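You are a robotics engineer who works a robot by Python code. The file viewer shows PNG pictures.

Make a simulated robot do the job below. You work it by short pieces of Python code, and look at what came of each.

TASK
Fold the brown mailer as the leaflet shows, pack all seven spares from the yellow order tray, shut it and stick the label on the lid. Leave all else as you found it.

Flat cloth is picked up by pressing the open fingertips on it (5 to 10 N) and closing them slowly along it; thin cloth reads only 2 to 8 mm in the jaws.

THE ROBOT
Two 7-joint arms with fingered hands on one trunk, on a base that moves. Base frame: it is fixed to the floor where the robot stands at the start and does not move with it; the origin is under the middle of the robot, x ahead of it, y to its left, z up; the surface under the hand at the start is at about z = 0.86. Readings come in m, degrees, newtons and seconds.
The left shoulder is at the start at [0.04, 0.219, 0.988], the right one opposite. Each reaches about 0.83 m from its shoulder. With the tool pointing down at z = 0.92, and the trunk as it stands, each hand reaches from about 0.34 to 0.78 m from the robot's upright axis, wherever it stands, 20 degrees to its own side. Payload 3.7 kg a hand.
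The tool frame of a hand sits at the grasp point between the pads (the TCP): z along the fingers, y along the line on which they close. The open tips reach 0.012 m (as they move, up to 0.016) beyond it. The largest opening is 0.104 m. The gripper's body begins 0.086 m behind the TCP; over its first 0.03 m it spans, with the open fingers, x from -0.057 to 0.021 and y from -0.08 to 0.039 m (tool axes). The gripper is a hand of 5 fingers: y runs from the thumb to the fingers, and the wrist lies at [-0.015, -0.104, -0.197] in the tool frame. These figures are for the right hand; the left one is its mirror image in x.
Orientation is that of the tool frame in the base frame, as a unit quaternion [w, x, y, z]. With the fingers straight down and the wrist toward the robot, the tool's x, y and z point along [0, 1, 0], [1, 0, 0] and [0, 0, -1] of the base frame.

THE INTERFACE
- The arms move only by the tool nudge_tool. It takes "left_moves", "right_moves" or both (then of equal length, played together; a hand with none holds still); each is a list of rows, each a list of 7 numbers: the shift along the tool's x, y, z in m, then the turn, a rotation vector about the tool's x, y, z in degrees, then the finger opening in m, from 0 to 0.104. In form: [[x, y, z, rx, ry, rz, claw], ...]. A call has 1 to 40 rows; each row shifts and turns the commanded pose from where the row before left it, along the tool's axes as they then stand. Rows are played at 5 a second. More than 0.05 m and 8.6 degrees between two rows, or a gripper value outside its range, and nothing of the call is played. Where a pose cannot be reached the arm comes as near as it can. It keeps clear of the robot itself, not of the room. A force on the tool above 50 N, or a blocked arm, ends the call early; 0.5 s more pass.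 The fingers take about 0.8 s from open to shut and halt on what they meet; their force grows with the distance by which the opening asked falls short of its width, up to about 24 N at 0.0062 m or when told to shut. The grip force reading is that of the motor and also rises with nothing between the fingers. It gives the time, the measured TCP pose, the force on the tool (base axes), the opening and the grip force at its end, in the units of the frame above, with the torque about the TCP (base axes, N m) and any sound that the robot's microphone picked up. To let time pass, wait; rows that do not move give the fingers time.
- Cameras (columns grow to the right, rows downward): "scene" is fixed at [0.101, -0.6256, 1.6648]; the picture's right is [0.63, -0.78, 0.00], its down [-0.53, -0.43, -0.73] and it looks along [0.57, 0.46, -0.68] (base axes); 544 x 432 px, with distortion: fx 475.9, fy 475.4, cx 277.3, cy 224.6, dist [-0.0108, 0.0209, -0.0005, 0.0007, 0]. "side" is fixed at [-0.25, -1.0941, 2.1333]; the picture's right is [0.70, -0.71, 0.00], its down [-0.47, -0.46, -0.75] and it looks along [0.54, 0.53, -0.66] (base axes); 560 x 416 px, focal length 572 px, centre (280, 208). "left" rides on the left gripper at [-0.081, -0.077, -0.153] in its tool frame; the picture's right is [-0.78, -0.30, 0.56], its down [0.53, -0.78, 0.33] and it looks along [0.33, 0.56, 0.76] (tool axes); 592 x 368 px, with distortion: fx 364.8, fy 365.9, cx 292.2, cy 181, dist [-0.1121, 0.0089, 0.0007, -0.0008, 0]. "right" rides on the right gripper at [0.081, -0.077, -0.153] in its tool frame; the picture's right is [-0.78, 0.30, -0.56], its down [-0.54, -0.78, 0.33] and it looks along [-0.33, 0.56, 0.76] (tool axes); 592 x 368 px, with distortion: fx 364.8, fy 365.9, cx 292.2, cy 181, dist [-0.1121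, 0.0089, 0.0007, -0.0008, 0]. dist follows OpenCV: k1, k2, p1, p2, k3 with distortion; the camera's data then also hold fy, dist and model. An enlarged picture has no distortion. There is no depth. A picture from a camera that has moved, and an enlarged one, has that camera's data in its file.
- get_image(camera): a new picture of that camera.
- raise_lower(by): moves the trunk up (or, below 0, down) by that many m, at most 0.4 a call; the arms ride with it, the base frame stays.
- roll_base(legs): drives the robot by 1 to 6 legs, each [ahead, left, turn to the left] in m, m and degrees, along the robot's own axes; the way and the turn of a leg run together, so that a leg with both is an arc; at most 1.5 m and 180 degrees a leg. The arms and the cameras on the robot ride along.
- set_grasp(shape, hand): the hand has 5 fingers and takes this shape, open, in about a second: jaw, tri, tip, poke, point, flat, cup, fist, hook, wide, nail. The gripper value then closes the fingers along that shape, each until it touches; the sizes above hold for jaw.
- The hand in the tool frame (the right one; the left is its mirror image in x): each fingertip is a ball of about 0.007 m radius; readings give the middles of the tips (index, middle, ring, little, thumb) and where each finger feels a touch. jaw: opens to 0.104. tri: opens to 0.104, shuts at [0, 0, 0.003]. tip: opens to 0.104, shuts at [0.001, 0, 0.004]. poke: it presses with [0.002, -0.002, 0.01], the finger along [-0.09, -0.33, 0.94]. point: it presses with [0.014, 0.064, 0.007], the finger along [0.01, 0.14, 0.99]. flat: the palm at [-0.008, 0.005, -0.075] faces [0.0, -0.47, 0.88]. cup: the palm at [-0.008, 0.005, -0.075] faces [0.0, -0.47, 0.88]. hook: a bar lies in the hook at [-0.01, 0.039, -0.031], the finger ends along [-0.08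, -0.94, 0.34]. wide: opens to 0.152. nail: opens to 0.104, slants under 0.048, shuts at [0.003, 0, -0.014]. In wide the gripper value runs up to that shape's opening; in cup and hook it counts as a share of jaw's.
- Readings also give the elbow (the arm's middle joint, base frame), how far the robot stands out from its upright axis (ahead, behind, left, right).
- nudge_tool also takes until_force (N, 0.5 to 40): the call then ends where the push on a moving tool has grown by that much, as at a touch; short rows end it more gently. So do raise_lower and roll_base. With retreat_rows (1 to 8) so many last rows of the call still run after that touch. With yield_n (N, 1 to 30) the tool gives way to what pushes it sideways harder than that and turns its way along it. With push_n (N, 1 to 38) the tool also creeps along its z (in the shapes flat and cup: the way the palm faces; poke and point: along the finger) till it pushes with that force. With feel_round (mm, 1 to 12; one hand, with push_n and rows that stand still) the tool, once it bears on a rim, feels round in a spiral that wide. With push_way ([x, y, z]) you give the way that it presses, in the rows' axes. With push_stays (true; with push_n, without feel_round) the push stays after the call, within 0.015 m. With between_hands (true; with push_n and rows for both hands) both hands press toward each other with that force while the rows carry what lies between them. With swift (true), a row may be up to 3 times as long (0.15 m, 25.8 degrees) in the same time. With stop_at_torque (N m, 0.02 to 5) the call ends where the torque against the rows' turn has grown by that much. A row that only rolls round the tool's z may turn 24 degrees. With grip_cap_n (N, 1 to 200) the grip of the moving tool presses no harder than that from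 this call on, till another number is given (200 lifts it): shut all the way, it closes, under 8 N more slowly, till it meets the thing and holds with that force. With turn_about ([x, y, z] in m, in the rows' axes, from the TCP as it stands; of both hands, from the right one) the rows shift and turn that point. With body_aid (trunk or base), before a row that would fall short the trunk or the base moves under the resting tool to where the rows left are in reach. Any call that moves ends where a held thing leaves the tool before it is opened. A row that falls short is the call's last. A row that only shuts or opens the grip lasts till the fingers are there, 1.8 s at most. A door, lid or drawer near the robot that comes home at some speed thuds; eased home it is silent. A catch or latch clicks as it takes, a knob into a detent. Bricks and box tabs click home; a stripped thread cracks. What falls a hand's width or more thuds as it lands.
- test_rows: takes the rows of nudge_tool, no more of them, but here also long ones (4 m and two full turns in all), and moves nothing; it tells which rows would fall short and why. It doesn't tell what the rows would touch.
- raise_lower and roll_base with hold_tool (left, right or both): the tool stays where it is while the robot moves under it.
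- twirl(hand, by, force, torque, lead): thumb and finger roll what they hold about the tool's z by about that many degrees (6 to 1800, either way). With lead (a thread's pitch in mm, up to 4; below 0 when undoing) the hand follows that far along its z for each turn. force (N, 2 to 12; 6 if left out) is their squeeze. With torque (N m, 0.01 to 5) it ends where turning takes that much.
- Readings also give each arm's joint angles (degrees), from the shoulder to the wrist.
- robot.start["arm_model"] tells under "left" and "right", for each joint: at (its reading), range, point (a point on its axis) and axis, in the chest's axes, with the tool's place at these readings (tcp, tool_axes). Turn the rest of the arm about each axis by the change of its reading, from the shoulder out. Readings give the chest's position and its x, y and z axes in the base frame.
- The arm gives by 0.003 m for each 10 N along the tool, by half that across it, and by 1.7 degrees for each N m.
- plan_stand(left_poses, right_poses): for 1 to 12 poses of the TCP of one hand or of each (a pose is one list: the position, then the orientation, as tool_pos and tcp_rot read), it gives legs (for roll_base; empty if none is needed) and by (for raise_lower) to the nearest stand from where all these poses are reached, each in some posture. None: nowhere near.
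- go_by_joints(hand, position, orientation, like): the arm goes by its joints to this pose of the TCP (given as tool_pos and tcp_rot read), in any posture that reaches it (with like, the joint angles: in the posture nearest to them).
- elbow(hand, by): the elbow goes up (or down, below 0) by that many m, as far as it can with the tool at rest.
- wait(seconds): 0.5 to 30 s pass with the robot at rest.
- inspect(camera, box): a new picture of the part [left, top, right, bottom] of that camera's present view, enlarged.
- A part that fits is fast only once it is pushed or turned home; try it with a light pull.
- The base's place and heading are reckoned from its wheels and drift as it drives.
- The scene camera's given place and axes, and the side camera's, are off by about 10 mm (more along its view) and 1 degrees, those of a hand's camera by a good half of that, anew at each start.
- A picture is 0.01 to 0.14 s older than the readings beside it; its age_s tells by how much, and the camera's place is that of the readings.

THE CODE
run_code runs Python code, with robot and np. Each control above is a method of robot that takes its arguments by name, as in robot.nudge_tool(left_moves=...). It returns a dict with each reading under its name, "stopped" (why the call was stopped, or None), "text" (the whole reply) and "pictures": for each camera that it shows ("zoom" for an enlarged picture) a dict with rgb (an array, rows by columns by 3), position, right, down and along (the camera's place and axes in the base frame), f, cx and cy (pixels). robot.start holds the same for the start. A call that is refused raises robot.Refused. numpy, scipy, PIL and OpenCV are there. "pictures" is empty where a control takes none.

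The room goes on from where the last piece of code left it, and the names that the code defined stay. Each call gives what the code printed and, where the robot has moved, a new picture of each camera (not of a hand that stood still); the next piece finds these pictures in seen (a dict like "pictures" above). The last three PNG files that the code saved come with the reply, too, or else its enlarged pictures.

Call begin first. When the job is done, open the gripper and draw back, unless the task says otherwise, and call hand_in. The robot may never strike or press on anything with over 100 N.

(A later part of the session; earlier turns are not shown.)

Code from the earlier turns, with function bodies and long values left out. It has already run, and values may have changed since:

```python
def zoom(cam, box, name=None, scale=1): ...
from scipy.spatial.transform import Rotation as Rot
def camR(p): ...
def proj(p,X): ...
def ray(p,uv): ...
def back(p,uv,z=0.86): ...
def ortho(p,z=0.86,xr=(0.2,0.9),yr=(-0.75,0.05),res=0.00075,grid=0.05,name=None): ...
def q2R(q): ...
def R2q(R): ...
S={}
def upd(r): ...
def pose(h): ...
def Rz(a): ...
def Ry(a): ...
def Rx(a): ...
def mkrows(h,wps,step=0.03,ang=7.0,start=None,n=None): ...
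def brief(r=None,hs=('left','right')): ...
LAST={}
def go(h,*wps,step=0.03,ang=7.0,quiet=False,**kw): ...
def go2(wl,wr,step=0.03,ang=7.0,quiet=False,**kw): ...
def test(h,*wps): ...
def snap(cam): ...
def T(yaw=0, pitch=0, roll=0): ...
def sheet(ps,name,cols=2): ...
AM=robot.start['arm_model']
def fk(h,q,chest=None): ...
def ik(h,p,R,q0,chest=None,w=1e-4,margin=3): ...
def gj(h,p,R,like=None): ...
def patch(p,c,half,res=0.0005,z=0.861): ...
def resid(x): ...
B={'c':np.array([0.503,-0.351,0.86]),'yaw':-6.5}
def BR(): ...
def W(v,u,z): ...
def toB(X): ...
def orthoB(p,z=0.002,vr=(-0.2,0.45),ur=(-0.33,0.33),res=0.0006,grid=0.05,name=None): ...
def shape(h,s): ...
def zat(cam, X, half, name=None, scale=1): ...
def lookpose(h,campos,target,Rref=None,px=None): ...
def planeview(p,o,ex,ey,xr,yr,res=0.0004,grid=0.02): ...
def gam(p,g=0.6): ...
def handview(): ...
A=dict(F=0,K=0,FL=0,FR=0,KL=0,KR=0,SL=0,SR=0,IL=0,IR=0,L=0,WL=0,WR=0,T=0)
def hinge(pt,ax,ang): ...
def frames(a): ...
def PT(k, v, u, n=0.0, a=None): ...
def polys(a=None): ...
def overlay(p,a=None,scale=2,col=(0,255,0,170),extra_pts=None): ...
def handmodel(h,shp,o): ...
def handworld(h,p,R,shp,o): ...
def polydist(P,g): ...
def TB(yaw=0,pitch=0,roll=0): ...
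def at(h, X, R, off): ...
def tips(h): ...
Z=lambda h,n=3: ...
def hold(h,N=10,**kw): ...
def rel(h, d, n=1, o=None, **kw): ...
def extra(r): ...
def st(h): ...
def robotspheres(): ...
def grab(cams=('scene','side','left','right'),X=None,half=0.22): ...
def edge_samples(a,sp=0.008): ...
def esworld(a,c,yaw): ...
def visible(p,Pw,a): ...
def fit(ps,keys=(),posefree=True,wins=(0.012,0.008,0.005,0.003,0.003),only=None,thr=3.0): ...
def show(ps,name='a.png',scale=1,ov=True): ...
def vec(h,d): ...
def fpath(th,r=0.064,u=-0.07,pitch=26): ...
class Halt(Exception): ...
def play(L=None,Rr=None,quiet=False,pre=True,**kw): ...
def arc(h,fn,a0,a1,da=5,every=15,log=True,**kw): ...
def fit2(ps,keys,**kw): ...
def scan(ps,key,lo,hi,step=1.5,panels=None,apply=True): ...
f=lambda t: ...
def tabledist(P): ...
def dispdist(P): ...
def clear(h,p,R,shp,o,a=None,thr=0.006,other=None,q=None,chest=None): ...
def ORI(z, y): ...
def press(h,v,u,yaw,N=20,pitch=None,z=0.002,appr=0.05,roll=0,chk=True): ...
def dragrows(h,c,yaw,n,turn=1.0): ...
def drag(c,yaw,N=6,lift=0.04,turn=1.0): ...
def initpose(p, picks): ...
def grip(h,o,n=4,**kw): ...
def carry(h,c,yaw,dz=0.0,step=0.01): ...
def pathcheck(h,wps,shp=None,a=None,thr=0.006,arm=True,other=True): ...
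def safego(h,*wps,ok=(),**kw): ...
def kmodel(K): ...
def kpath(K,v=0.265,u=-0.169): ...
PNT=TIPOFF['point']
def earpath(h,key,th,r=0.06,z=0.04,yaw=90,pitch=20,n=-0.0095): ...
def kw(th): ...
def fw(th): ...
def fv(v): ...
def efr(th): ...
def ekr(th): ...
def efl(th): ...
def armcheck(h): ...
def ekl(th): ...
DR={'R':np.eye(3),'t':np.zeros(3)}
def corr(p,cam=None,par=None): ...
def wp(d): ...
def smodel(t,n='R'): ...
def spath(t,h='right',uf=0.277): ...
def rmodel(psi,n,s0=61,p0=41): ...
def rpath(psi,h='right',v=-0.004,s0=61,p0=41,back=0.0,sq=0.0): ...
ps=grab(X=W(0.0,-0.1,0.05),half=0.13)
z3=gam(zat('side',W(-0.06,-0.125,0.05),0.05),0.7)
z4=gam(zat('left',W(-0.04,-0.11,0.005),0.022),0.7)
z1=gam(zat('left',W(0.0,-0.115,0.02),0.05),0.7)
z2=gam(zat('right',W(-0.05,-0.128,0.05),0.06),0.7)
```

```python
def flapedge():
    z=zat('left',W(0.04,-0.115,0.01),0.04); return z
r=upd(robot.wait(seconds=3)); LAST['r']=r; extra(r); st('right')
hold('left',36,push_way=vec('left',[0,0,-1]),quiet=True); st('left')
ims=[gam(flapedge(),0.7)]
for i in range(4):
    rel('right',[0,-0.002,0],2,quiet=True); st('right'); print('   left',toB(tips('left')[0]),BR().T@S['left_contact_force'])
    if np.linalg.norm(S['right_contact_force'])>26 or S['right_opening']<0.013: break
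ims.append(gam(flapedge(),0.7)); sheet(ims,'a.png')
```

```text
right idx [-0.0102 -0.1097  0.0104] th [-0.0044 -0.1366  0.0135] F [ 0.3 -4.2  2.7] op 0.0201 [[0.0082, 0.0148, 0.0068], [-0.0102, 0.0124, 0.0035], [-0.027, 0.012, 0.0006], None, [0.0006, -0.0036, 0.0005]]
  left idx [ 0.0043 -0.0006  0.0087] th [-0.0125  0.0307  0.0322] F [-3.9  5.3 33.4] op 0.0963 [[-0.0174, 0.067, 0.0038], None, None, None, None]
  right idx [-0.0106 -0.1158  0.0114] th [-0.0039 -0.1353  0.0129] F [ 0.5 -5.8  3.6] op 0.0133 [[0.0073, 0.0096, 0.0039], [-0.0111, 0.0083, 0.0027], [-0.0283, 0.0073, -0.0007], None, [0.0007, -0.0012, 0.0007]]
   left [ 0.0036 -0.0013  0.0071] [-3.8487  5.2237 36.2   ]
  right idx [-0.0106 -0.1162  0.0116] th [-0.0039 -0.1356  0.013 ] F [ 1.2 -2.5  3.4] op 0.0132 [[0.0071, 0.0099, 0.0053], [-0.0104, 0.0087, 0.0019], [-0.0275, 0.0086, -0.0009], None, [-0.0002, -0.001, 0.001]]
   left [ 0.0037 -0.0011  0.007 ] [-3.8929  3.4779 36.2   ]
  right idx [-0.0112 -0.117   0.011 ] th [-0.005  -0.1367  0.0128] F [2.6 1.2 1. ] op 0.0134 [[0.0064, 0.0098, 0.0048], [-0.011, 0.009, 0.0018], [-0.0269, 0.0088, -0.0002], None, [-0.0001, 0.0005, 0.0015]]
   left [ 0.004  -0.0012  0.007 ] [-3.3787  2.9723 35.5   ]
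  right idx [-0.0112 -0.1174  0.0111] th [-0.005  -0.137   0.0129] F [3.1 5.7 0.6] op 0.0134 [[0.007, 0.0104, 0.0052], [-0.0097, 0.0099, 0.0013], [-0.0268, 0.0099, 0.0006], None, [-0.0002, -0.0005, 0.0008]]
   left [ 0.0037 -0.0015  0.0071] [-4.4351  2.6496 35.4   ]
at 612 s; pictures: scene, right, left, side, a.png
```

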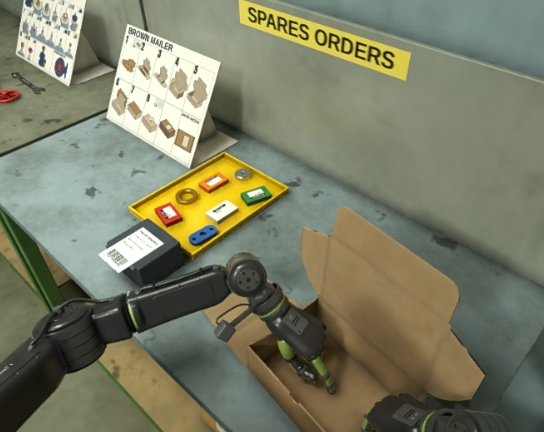

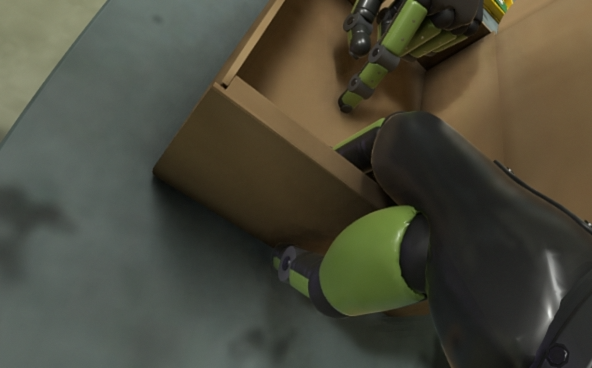

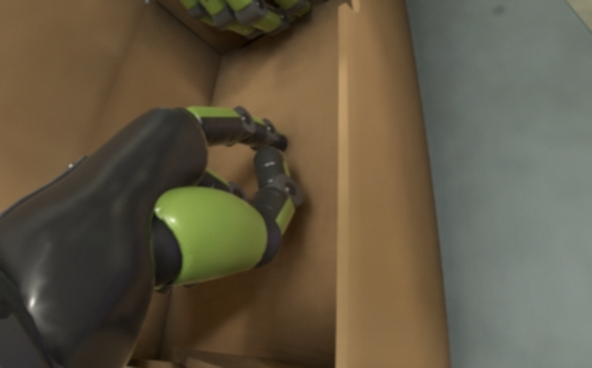

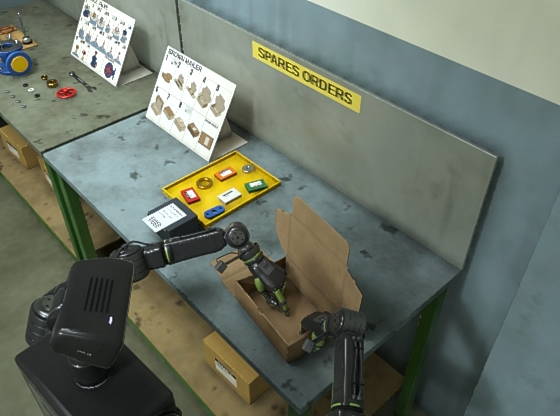

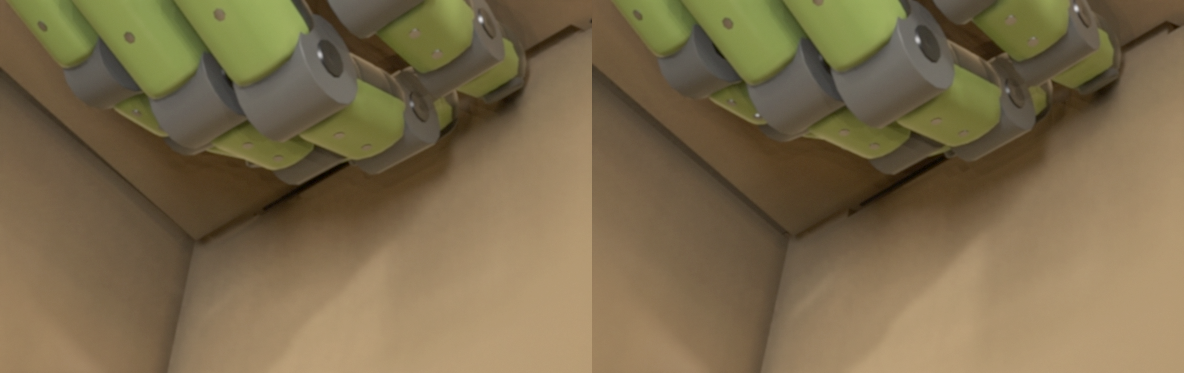

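```python
print(LAST['r']['text'])
rel('right',[0,0.003,0],1,quiet=True)
grip('right',0.03,n=4); grip('right',0.05,n=3)
rel('right',[0,0,0.09],5,quiet=True); st('right')
A['IR']=180;A['FR']=A['KR']=90
z1=gam(zat('left',W(0.0,-0.115,0.02),0.05),0.7); z2=gam(zat('right',W(-0.03,-0.128,0.05),0.07),0.7); z3=gam(zat('left',W(0.044,-0.124,0.003),0.02),0.7)
sheet([z1,z2,z3,zat('side',W(0,-0.1,0.05),0.1)],'a.png')
```

```text
clock: 611.5
left_tool_pos: [0.4748, -0.3708, 0.8613]
left_tcp_rot: [0.049, 0.995, 0.084, 0.003]
left_contact_force: [-3.8, 3.5, 35.4]
left_still pressing with: 36
left_moment: [-2.48, 0.15, -0.27]
left_opening: 0.0001
left_finger_force: 0.0
left_shape: point
left_fingertips: [[-0.0144, 0.0638, 0.0005], [0.0097, -0.0065, -0.0567], [0.0243, -0.0094, -0.0632], [0.0368, -0.0106, -0.0663], [-0.0177, 0.0305, -0.0279]]
left_touch: [[-0.017, 0.0674, 0.0054], -, -, -, -]
left_joint angles: [64.1, 27.1, -59.3, 68.0, 94.4, -68.6, -51.7]
left_elbow: [0.2143, -0.1024, 1.0227]
right_tool_pos: [0.4356, -0.561, 0.8739]
right_tcp_rot: [-0.002, 0.103, 0.995, -0.005]
right_contact_force: [4.2, 4.9, 0.6]
right_moment: [0.06, 0.03, 0.06]
right_opening: 0.0134
right_finger_force: 23.5
right_shape: jaw
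right_fingertips: [[0.0056, 0.014, 0.0027], [-0.0103, 0.0148, 0.0022], [-0.0267, 0.0137, 0.0], [-0.0429, 0.0153, -0.0139], [-0.0006, -0.0057, 0.0011]]
right_touch: [[0.007, 0.0104, 0.0052], [-0.0097, 0.0099, 0.0013], [-0.0268, 0.0099, 0.0006], -, [-0.0002, -0.0005, 0.0008]]
right_joint angles: [61.0, 33.0, -55.2, 82.2, 86.4, -74.7, -39.9]
right_elbow: [0.1952, -0.8333, 1.0145]
right joints allow a turn about the tool's z of: [210.0, -120.0]
trunk travel left (down, up): [-0.376, 0.096]
robot x, y, heading: [-0.0872, -0.444, -0.0]
stands out: [0.629, 0.361, 0.428, 0.457]
chest position: [-0.0904, -0.4509, 1.1381]
chest axes: [[1.0, -0.0003, 0.0013], [0.0003, 1.0, -0.0009], [-0.0013, 0.0009, 1.0]]
   > heard: click, click, click, click
  right idx [-0.0137 -0.1018  0.0108] th [-0.0072 -0.1519  0.0121] F [0.8 0.7 3.5] op 0.0324 [[0.0095, 0.0296, 0.0125], None, None, None, None]
  right idx [-0.01   -0.1009  0.0125] th [-0.0049 -0.1635  0.0135] F [-0.6 -0.2  3.7] op 0.0488 [[0.0089, 0.0317, 0.0131], [-0.0079, 0.0308, 0.0127], None, None, None]
  right idx [-0.0111 -0.0992  0.0997] th [-0.0049 -0.1637  0.1017] F [ 0.4 -0.4  0.4] op 0.0504
at 617 s; pictures: scene, right, side, a.png
```

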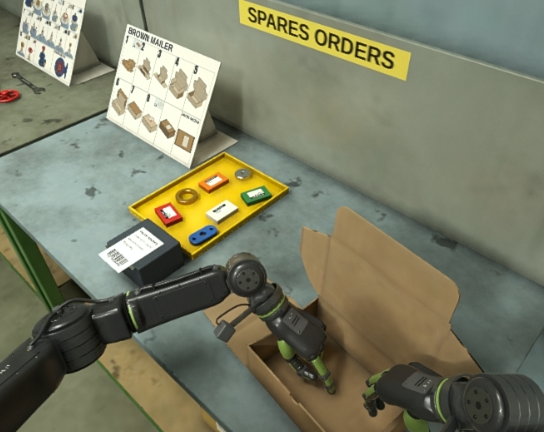

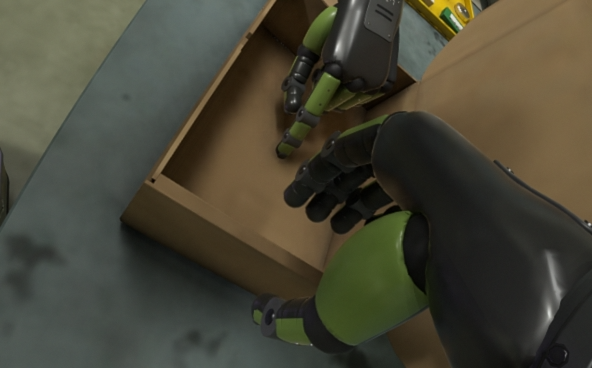

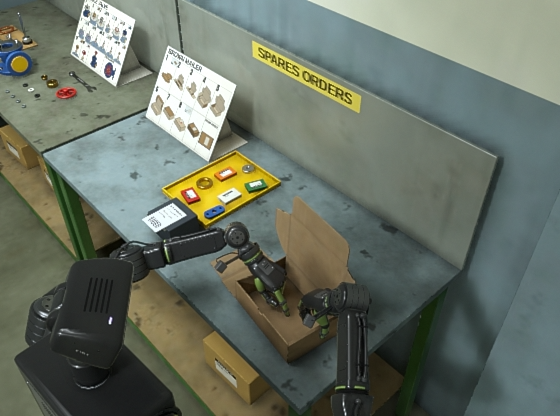

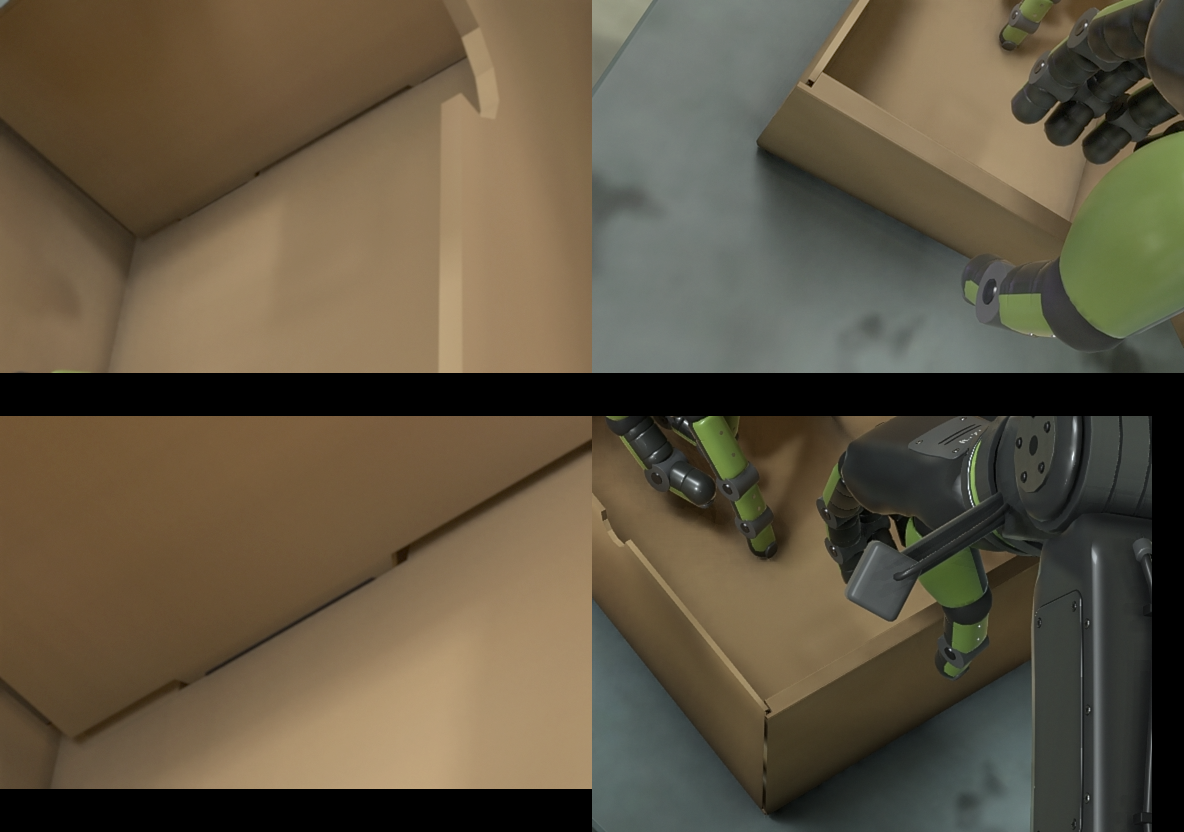

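```python
print(brief())
print(B, A)
```

```text
left p [ 0.4751 -0.3717  0.8611] F [-2.4  4.4 35.7] M [-2.49  0.17 -0.22] op 0.0 gf 0.0 q [ 64.  27. -59.  68.  94. -69. -52.]
  right p [ 0.4357 -0.5607  0.9646] F [ 0.3 -0.5  0.4] M [0.   0.03 0.02] op 0.0504 gf 0.1 q [ 70.  32. -52.  83.  90. -84. -34.]
None
{'c': array([ 0.4679, -0.4336,  0.86  ]), 'yaw': -11.7918635159845} {'F': 91, 'K': 89, 'FL': 98.68429793729256, 'FR': 90, 'KL': 93.77379937015854, 'KR': 90, 'SL': 0, 'SR': 90.0, 'IL': 0, 'IR': 180, 'L': -1.5970331589538471, 'WL': 0, 'WR': 5.0233022715211835, 'T': 0}
at 617 s; pictures: none, as the robot has not moved
```

```python
from PIL import Image
a=robot.get_image(camera='scene')['pictures']['scene']['rgb']; b=robot.get_image(camera='side')['pictures']['side']['rgb']
Image.fromarray(a).resize((1088,864),Image.LANCZOS).save('a.png'); Image.fromarray(b).resize((1120,832),Image.LANCZOS).save('b.png')
```

```text
at 617 s; pictures: a.png, b.png
```

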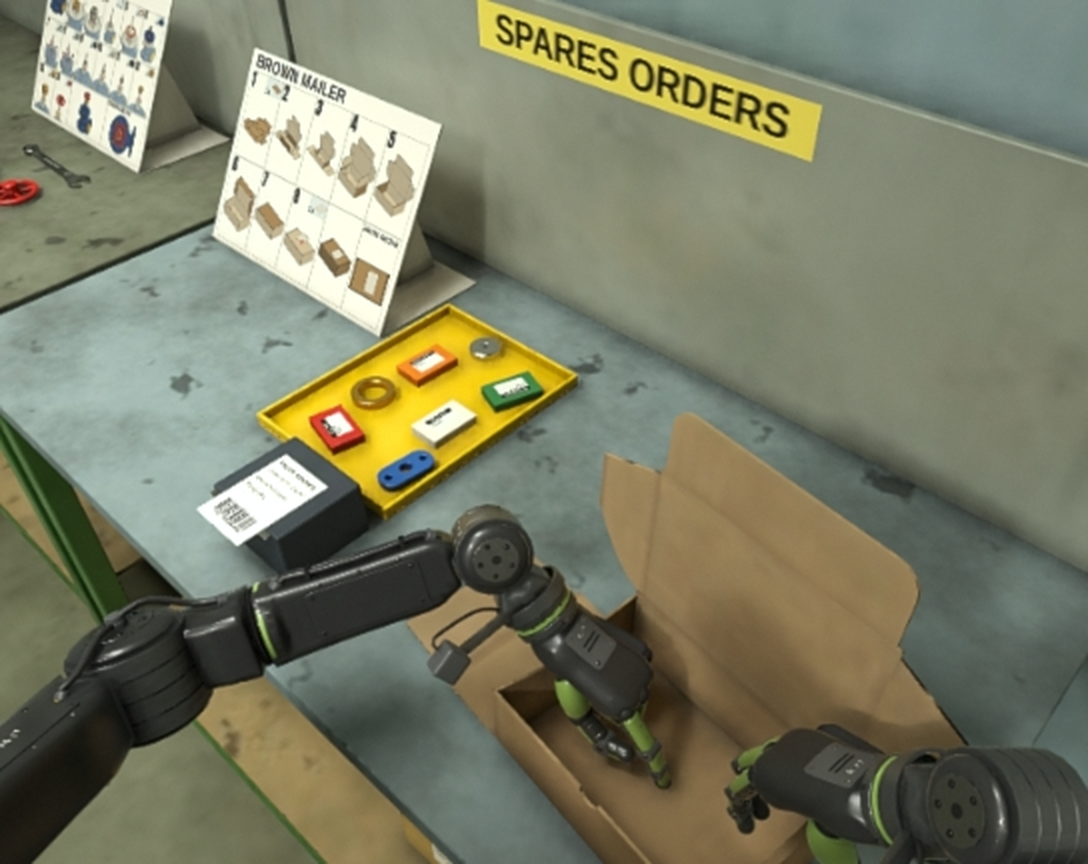

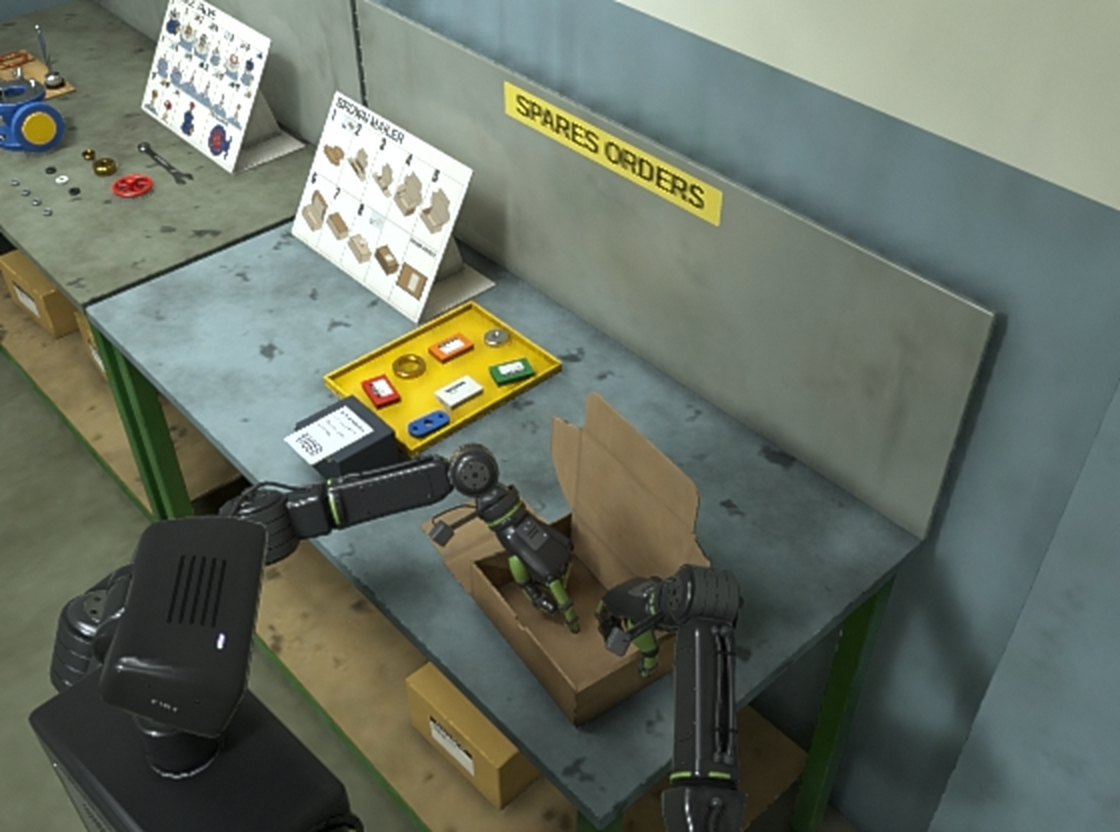

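```python
def fk(h,q,chest=None):
    m=AM[h]; R=np.eye(3); t=np.zeros(3); pts=[]
    for i in range(7):
        a=np.array(m['axis'][i]); a=a/np.linalg.norm(a); p=np.array(m['point'][i])
        pts.append(R@p+t)
        Ri=Rot.from_rotvec(a*np.radians(q[i]-m['at'][i])).as_matrix()
        t=t+R@(p-Ri@p); R=R@Ri
    p=R@np.array(m['tcp'])+t; Rt=R@np.array(m['tool_axes']).T
    cp=np.array(S['chest position']) if chest is None else np.array(chest[:3]); cR=np.array(S['chest axes']).T if chest is None or len(chest)<4 else Rz(chest[3])
    return cR@p+cp, cR@Rt, np.array(pts)@cR.T+cp
QN=[78,48,-68,108,58,-70,45]
def chain(h,poses,q0,chest=None,pr=True):
    q=np.array(q0,float); out=[]
    for w in poses:
        q,e=ik(h,w[0],w[1],q,chest); out.append((q,e))
        if pr: print('   ',h[0],q.round(),round(e*1000),'elbow',fk(h,q,chest)[2][3].round(2))
    return out
B0=dict(c=B['c'].copy(),yaw=B['yaw']); piv=W(0,-0.125,0)
def tgt(yaw): return piv+Rz(yaw)@np.array([0,0.125,0])
for yaw in (25,):
    B['c']=tgt(yaw); B['yaw']=yaw; print(yaw,B['c'],'flap',W(-0.005,0.277,0),tabledist(np.array([W(-0.005,0.277,-0.01)])))
    for ch in [(-0.15,-0.567,1.137,13),(-0.15,-0.48,1.137,0),(-0.15,-0.42,1.137,0),(-0.12,-0.46,1.137,0)]:
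        print(ch)
        chain('right',[at('right',W(0,-0.005,0.009),TB(68,0),PNT)],S['left_joint angles'],ch)
        chain('left',[spath(0,'left'),spath(90,'left'),spath(148,'left'),rpath(41,'left'),rpath(165,'left'),(W(-0.004,0.1205,0.0175),TB(-90,0))],S['right_joint angles'],ch)
B.update(c=B0['c'].copy(),yaw=B0['yaw'])
```

```text
25 [ 0.3896 -0.4427  0.86  ] flap [ 0.268  -0.1937  0.86  ] [0.053]
(-0.15, -0.567, 1.137, 13)
    r [ 67.  26. -62.  70.  90. -71. -44.] 0 elbow [ 0.23 -0.83  1.03]
    l [ 32.  47. -25.  81. 110. -70. -70.] 0 elbow [-0.08 -0.09  0.96]
    l [ 56.  33. -35.  90.  94. -69. -36.] 0 elbow [ 0.03 -0.13  1.  ]
    l [ 61.  25. -45.  84.  83. -72. -30.] 0 elbow [ 0.07 -0.16  1.01]
    l [ 31.  31.  -3.  79. 116. -82. -70.] 0 elbow [-0.04 -0.15  0.91]
    l [ 52.  24. -33.  84.  72. -91. -41.] 0 elbow [ 0.05 -0.17  0.97]
    l [ 50.  24. -33.  84.  72. -89. -43.] 0 elbow [ 0.04 -0.17  0.96]
(-0.15, -0.48, 1.137, 0)
    r [ 70.  16. -63.  59.  94. -77. -59.] 0 elbow [ 0.18 -0.77  1.04]
    l [  4.  44.   4. 104.  96. -67. -56.] 0 elbow [-0.08 -0.04  0.91]
    l [ 41.  30. -15. 108.  75. -77. -20.] 0 elbow [ 0.09 -0.11  0.94]
    l [ 47.  23. -27. 100.  64. -82. -17.] 0 elbow [ 0.12 -0.14  0.95]
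    l [ 15.  18.  23. 103.  99. -87. -56.] 0 elbow [-0.01 -0.15  0.85]
    l [  37.   18.  -13.  101.   56. -103.  -32.] 0 elbow [ 0.09 -0.16  0.91]
    l [  35.   18.  -13.  101.   55. -101.  -34.] 0 elbow [ 0.08 -0.16  0.9 ]
(-0.15, -0.42, 1.137, 0)
    r [ 69.  23. -61.  61.  96. -79. -63.] 0 elbow [ 0.17 -0.75  1.04]
    l [ 16.  62. -28. 111. 105. -39. -50.] 0 elbow [-0.05  0.08  0.99]
    l [ 53.  37. -39. 109.  76. -59.  -8.] 0 elbow [ 0.11 -0.02  0.99]
    l [ 59.  27. -49.  98.  68. -67.  -5.] 0 elbow [ 0.15 -0.07  1.  ]
    l [ 11.  25.   8. 109. 101. -68. -55.] 0 elbow [-0.04 -0.06  0.86]
    l [ 42.  19. -26. 101.  57. -96. -22.] 0 elbow [ 0.11 -0.1   0.92]
    l [ 39.  19. -26. 101.  56. -93. -24.] 0 elbow [ 0.1  -0.1   0.91]
(-0.12, -0.46, 1.137, 0)
    r [ 67.  24. -63.  71.  94. -76. -54.] 0 elbow [ 0.2  -0.79  1.03]
    l [ 14.  77. -35. 112. 130. -31. -70.] 0 elbow [-0.05  0.07  1.06]
    l [ 53.  51. -43. 116.  84. -52.  -8.] 0 elbow [ 0.1  -0.    1.02]
    l [ 61.  38. -53. 107.  74. -62.  -2.] 0 elbow [ 0.15 -0.06  1.02]
    l [  5.  29.  15. 111. 108. -72. -57.] 0 elbow [-0.04 -0.08  0.86]
    l [ 36.  25. -20. 109.  61. -98. -22.] 0 elbow [ 0.11 -0.11  0.91]
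    l [ 34.  25. -21. 108.  60. -95. -24.] 0 elbow [ 0.1  -0.11  0.91]
at 617 s; pictures: none, as the robot has not moved
```

```python
rel('left',[0,0,0.13],6)
rel('right',[0,0,0.03],2)
print(S['robot x, y, heading'])
x,y,hd=S['robot x, y, heading']
def drive(x1,y1,h1,**kw):
    x,y,hd=S['robot x, y, heading']; d=Rz(-hd)@np.array([x1-x,y1-y,0])
    legs=[[float(d[0]),float(d[1]),0.0]]
    if abs(h1-hd)>0.5: legs.append([0.0,0.0,float(h1-hd)])
    r=upd(robot.roll_base(legs=legs,**kw)); extra(r); print(r['stopped'],S['robot x, y, heading'],S['chest position']); brief()
# back first, so that the hands stay clear of the lid
drive(-0.15,-0.555,13)
shape('left','jaw')
ps=grab(X=W(0,0,0.04)); show(ps,'a.png')
```

```text
left p [ 0.4732 -0.3787  0.9653] F [-0.4 -0.9 -0.2] M [-0.02  0.01  0.04] op 0.0 gf 0.1 q [ 76.  26. -60.  72.  94. -79. -39.]
  right p [ 0.4364 -0.5597  0.9922] F [-0.7  0.8 -0.4] M [-0.01  0.02 -0.01] op 0.0504 gf 0.1 q [ 74.  32. -52.  84.  92. -86. -32.]
[-0.0872, -0.444, -0.0]
None [-0.1564, -0.5652, 12.8] [-0.1499, -0.5627, 1.1366]
  left p [ 0.3795 -0.366   0.9638] F [-0.1 -0.5 -0.3] M [ 0.01 -0.01  0.  ] op 0.0 gf 0.1 q [ 77.  26. -60.  72.  94. -79. -39.]
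  right p [ 0.3841 -0.5506  0.9933] F [0.1 0.  0.1] M [ 0.01 -0.02 -0.02] op 0.0504 gf 0.1 q [ 74.  32. -52.  84.  92. -86. -31.]
left jaw 0.0957 [[-0.0055, 0.0578, 0.0024], [0.0125, 0.0545, 0.0047], [0.0283, 0.0501, 0.0019], [0.0455, 0.0462, -0.0141], [-0.0023, -0.0494, 0.0041]]
at 625 s; pictures: scene, right, left, side, a.png
```

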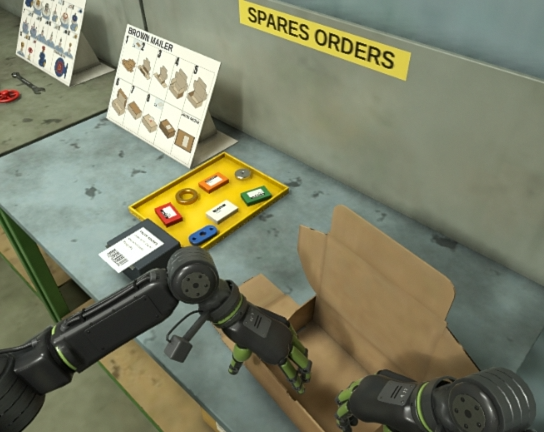

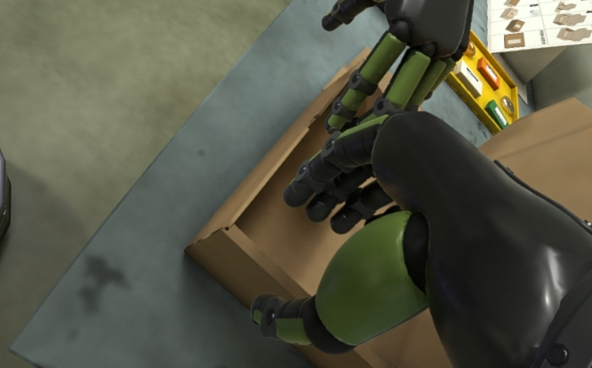

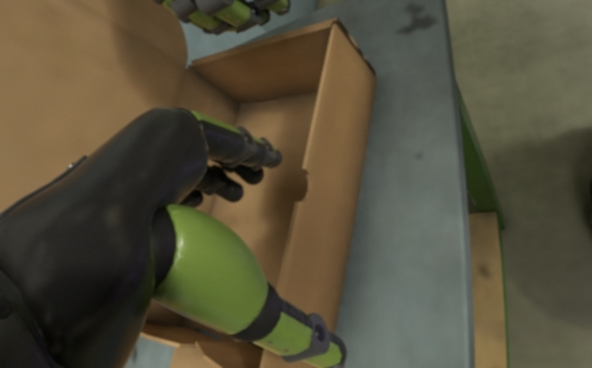

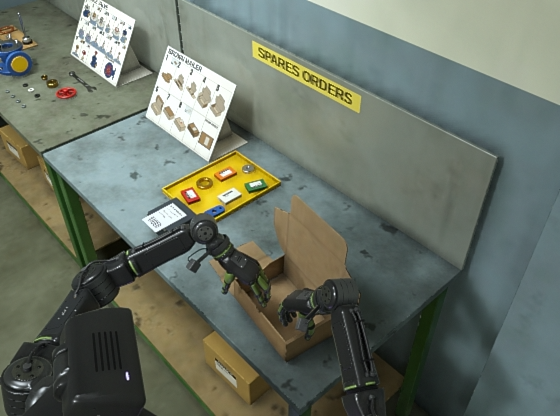

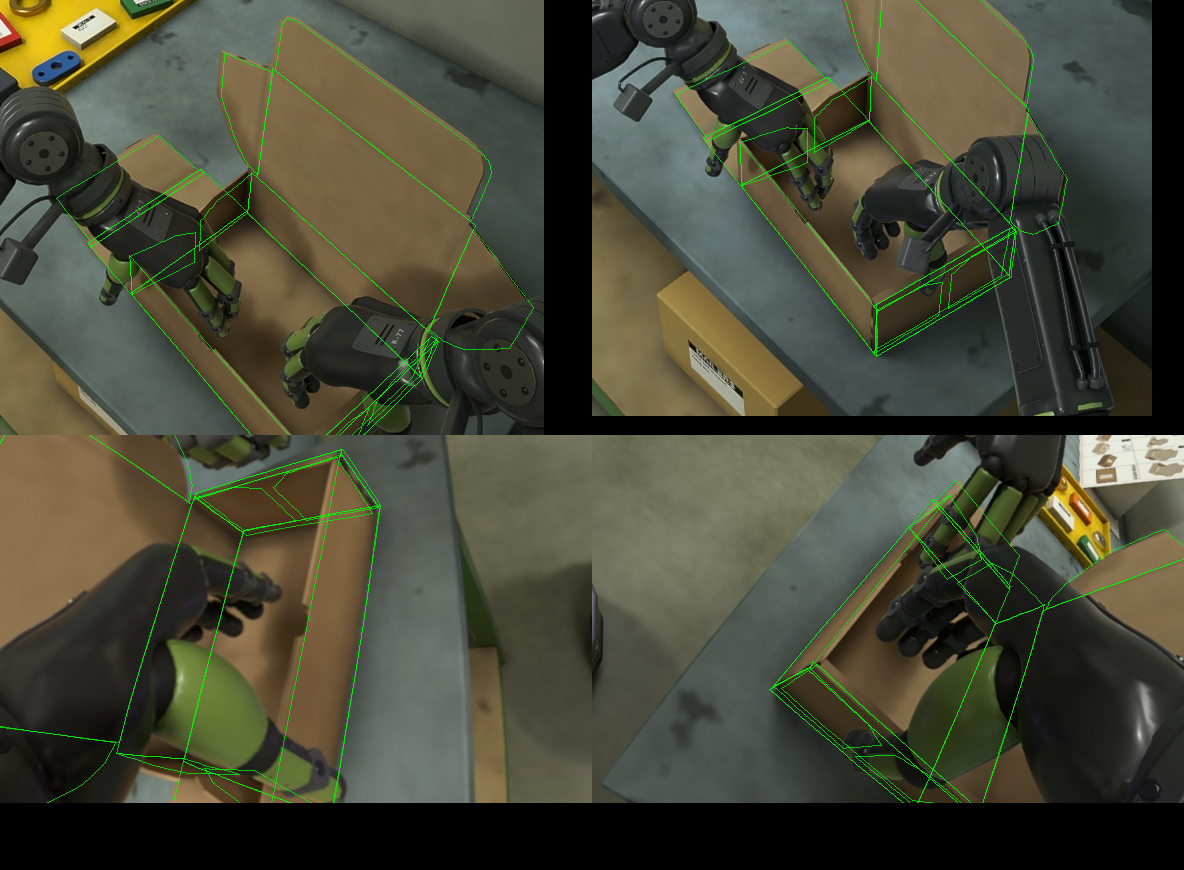

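```python
def redrift(ps,apply=True):
    a0=dict(A); fit2(ps[:2],[]); c1,y1=B['c'].copy(),B['yaw']; fit2(ps[2:],[]); c2,y2=B['c'].copy(),B['yaw']
    print('fixed',c1,y1,'hand',c2,y2)
    if apply:
        Rd=Rz(0.0); DR['t']=DR['t']+np.r_[(c2-c1)[:2],0]; print(DR['t'])
redrift(ps)
piv=W(0,-0.125,0)
B0=dict(c=B['c'].copy(),yaw=B['yaw'])
for yaw,tl,tr in((B0['yaw'],0,88),(25,0,80)):
    B['c']=tgt(yaw); B['yaw']=yaw
    pl=(W(-0.0865,0.06,0.055),TB(tl,0)); pr=(W(0,-0.126,0.055),TB(tr,0))
    ql=chain('left',[pl],QN)[0][0]; qr=chain('right',[pr],S['right_joint angles'])[0][0]
    print(clear('left',*pl,'jaw',0.04,q=ql,other=('right',*pr,'jaw',0.04)),clear('right',*pr,'jaw',0.04,q=qr))
B.update(c=B0['c'].copy(),yaw=B0['yaw'])
```

```text
fit c [ 0.4684 -0.4275] yaw -11.8 {} med 0.47 n 682
fit c [ 0.4713 -0.4299] yaw -12.2 {} med 0.48 n 461
fixed [ 0.4684 -0.4275  0.86  ] -11.759727670988505 hand [ 0.4713 -0.4299  0.86  ] -12.21682438518829
[ 0.0011 -0.0054  0.    ]
    l [ 76.  31. -74.  89.  58. -67.  33.] 0 elbow [ 0.07 -0.13  1.07]
    r [ 68.  31. -55.  75.  82. -73. -29.] 0 elbow [ 0.23 -0.85  1.04]
{'hands index/index': 123.0} {}
    l [  74.   22.  -77.  114.   41. -106.   92.] 0 elbow [ 0.1  -0.18  1.06]
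    r [ 73.  22. -54.  54.  94. -88. -66.] 0 elbow [ 0.24 -0.8   1.06]
{'hands index/index': 124.0} {}
at 625 s; pictures: none, as the robot has not moved
```

```python
pl=(W(-0.0865,0.065,0.055),TB(0,0)); pr=(W(0,-0.126,0.055),TB(85,0))
up=np.array([0,0,0.06])
safego('left',(pose('left')[0]+[0,0,0.02],None,0.04),(pl[0]+up+[0,0,0.01],pl[1],0.04))
safego('right',(pr[0]+up,pr[1],0.045),(pr[0],pr[1],0.045),until_force=5)
safego('left',(pl[0],pl[1],0.04),until_force=5)
ps=grab(X=W(0,0,0.04)); show(ps,'a.png')
```

```text
pathcheck left {}
  left p [ 0.4029 -0.3507  0.9864] F [-0.9 -0.9  0.3] M [-0.02  0.    0.02] op 0.0388 gf 0.0 q [ 81.  30. -67.  88.  63. -76.  30.]
pathcheck right {}
  right p [ 0.4415 -0.5534  0.9148] F [-0.3  0.3 -0.7] M [ 0.01 -0.01  0.01] op 0.0456 gf 0.1 q [ 68.  32. -56.  78.  80. -72. -24.]
pathcheck left {}
  left p [ 0.4002 -0.3471  0.9169] F [ 0.2 -0.3  0. ] M [0.02 0.   0.02] op 0.0388 gf 0.0 q [ 73.  31. -69.  89.  57. -70.  31.]
at 636 s; pictures: scene, right, left, side, a.png
```

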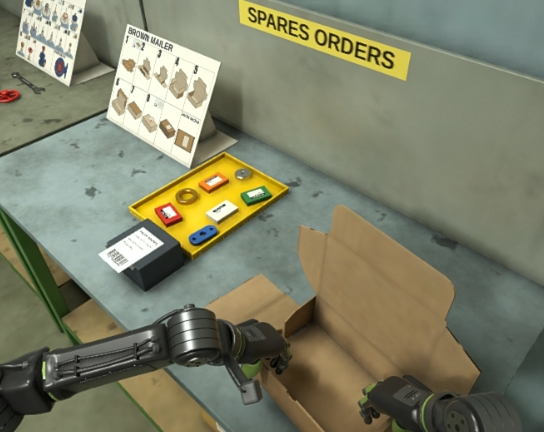

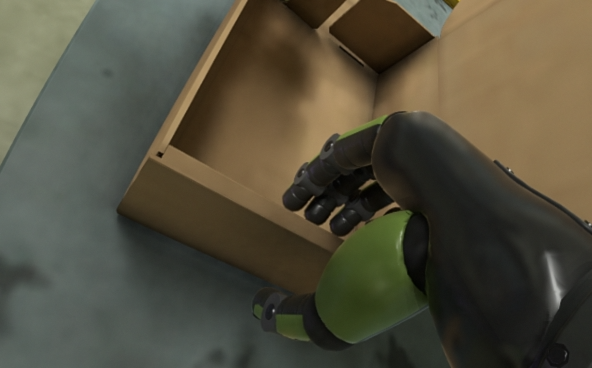

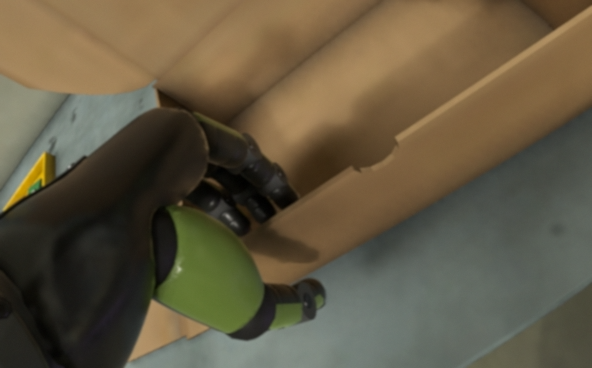

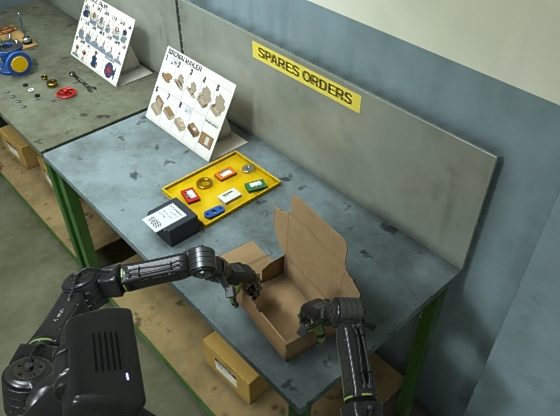

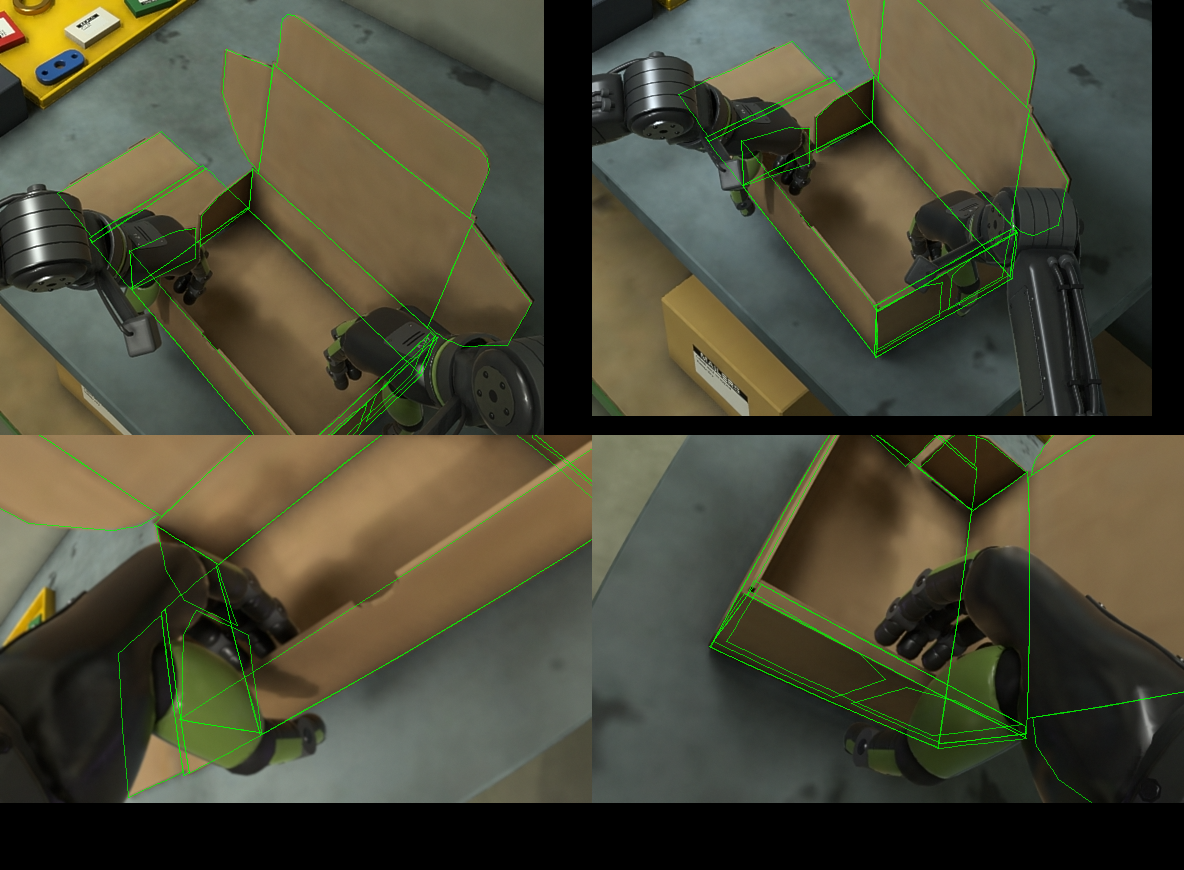

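```python
grip('right',0.0,5,grip_cap_n=6); grip('left',0.006,4)
def carry2(c,yaw,dz=0.0,step=0.012,turn=(1,1),every=6):
    c=np.r_[c[:2],B['c'][2]]; n=int(max(np.linalg.norm(c-B['c'])/step,abs(yaw-B['yaw'])/2.5))+1
    rows={}
    for h,k in zip(('left','right'),turn):
        p,R=pose(h); wps=[]
        for t in np.linspace(0,1,n+1)[1:]:
            Rt=Rz((yaw-B['yaw'])*t); wps.append((B['c']+(c-B['c'])*t+Rt@(p-B['c'])+[0,0,dz],Rz((yaw-B['yaw'])*t*k)@R))
        rows[h]=mkrows(h,wps,n=[1]*n)
    for i in range(0,n,every):
        play(rows['left'][i:i+every],rows['right'][i:i+every])
        if max(np.linalg.norm(S[h+'_contact_force']) for h in rows)>12: raise Halt('force')
    B['c']=c; B['yaw']=yaw
carry2(tgt(25),25,turn=(1,0.9))
ps=grab(X=W(0,0,0.04)); show(ps,'a.png')
```

```text
right idx [-0.0077 -0.1186  0.0513] th [-0.005  -0.1398  0.0515] F [ 0.4  0.2 -0.1] op 0.0042 [[0.0062, 0.0027, 0.0041], [-0.0111, 0.0035, 0.0031], None, [-0.0425, 0.0033, -0.0115], [0.0005, -0.0068, 0.0024]]
  left idx [-0.0765  0.0596  0.0541] th [-0.0897  0.0646  0.0573] F [ 0.6 -0.4  0.9] op 0.0109 [[-0.0061, 0.0073, 0.0021], [0.011, 0.006, 0.0021], None, [0.0434, 0.005, -0.0116], [-0.0007, 0.0023, -0.0001]]
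  left p [ 0.3486 -0.3724  0.916 ] F [ 2.5 -1.   1.6] M [ 0.   -0.01 -0.01] op 0.0103 gf 14.8 q [ 72.  32. -71. 105.  45. -83.  58.]
  right p [ 0.4438 -0.5602  0.9144] F [-2.   1.4  0.7] M [-0.01  0.    0.12] op 0.0052 gf 5.3 q [ 69.  29. -54.  69.  88. -78. -43.]
  left p [ 0.3027 -0.401   0.9165] F [ 4.2 -3.6  2.7] M [-0.01 -0.05 -0.11] op 0.0102 gf 14.9 q [  70.   27.  -72.  114.   39. -100.   79.]
  right p [ 0.4433 -0.5595  0.9139] F [-4.7  2.9  1.3] M [-0.03  0.01  0.15] op 0.0045 gf 6.1 q [ 71.  25. -54.  59.  92. -85. -59.]
  left p [ 0.2835 -0.4147  0.9172] F [ 4.  -1.8  2.3] M [ 0.02 -0.04 -0.09] op 0.0105 gf 15.6 q [  72.   23.  -75.  116.   39. -108.   90.]
  right p [ 0.4441 -0.5553  0.9152] F [-2.9  1.9  1.1] M [-0.01 -0.01  0.16] op 0.0044 gf 6.6 q [ 73.  22. -54.  53.  94. -89. -67.]
at 645 s; pictures: scene, right, left, side, a.png
```

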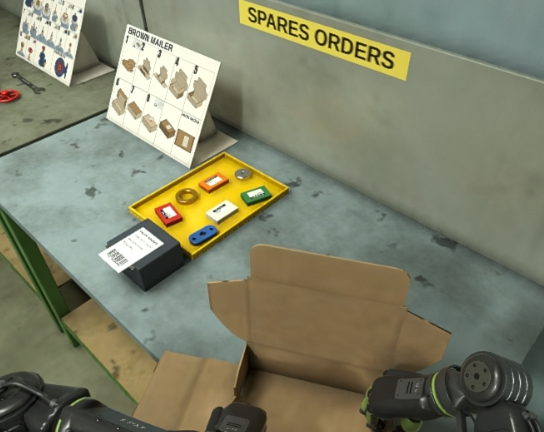

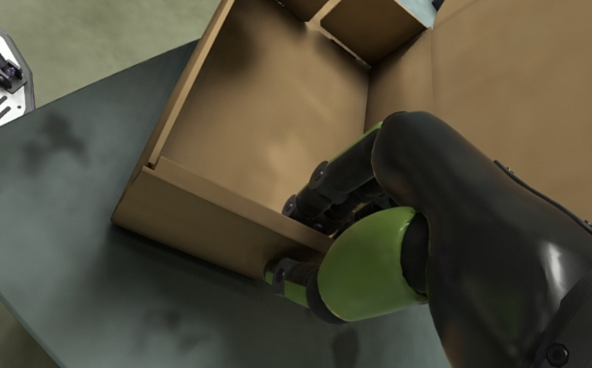

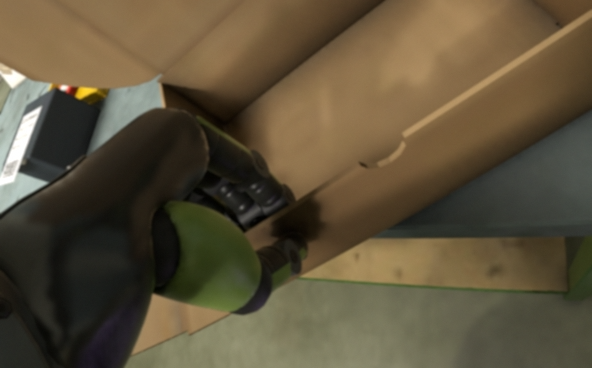

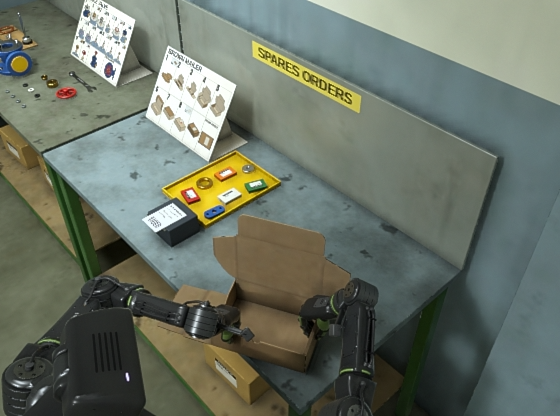

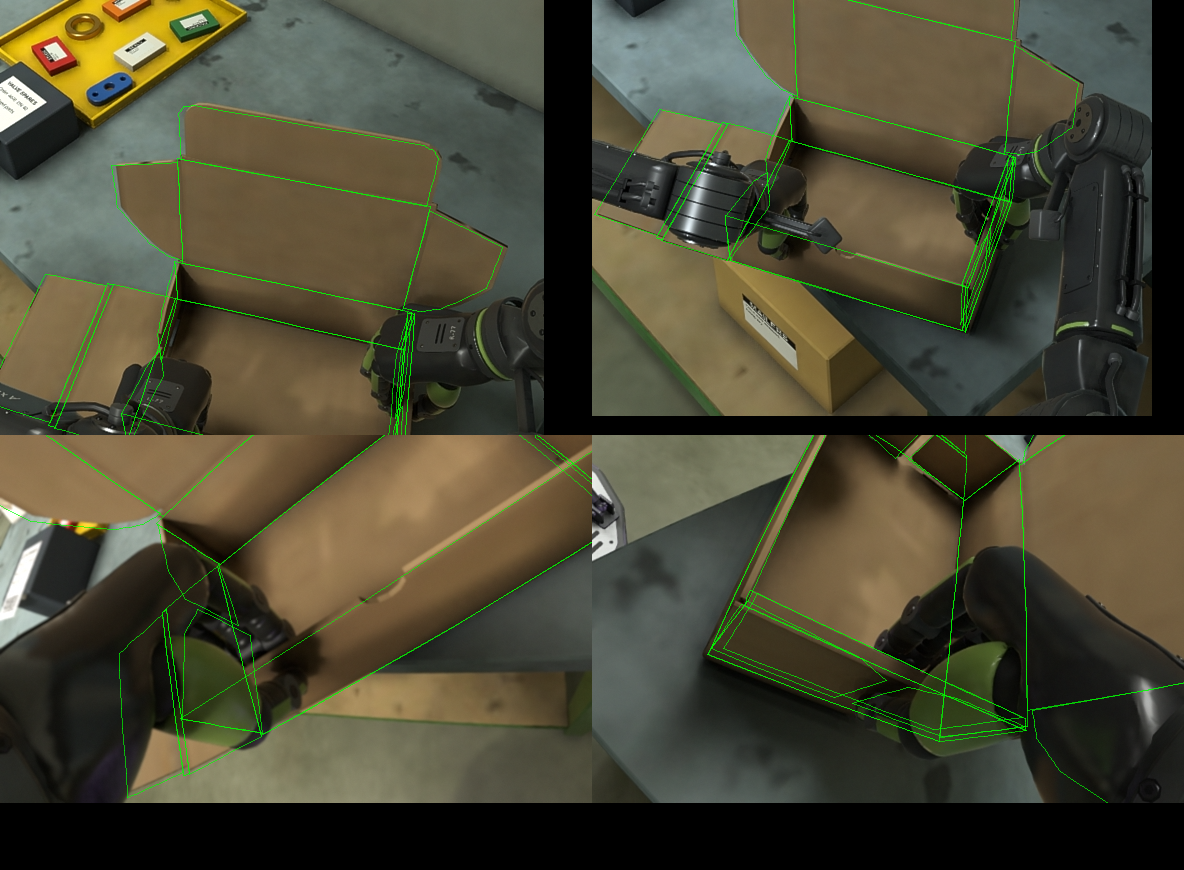

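```python
grip('right',0.04,4,grip_cap_n=200); grip('left',0.04,4)
go2([(pose('left')[0]+[0,0,0.07],None)],[(pose('right')[0]+[0,0,0.07],None)])
safego('left',(W(-0.03,0.16,0.14),TB(-70,10),0.045))
ps=grab(X=W(0,0,0.04)); fit2(ps,['F','K','L','FL','KL','SL']); show(ps,'a.png')
```

```text
right idx [-0.0046 -0.0997  0.0508] th [-0.0065 -0.1551  0.0518] F [-0.   0.1  0.8] op 0.0388 
  left idx [-0.0623  0.0617  0.0525] th [-0.1167  0.0671  0.0533] F [-1.6  0.2  0.4] op 0.0413 
  left p [ 0.285  -0.4173  0.9849] F [-0.4 -0.2 -0.5] M [-0.03  0.   -0.01] op 0.0413 gf 0.0 q [  86.   23.  -77.  115.   54. -108.   94.]
  right p [ 0.4459 -0.5583  0.985 ] F [ 0.  -0.2  0.1] M [0.03 0.   0.  ] op 0.0388 gf 0.0 q [ 80.  22. -53.  52.  95. -94. -64.]
pathcheck left {}
  left p [ 0.2958 -0.3041  1.0009] F [-0.2 -0.7  1.3] M [ 0.03  0.04 -0.01] op 0.0454 gf 0.1 q [ 80.  57. -70. 106.  97. -56. -12.]
fit c [ 0.3901 -0.4412] yaw 25.0 {'F': 93.9, 'K': 87.7, 'L': -1.3, 'FL': 98.2, 'KL': 94.0, 'SL': 1.3} med 0.62 n 1662
at 654 s; pictures: scene, right, left, side, a.png
```

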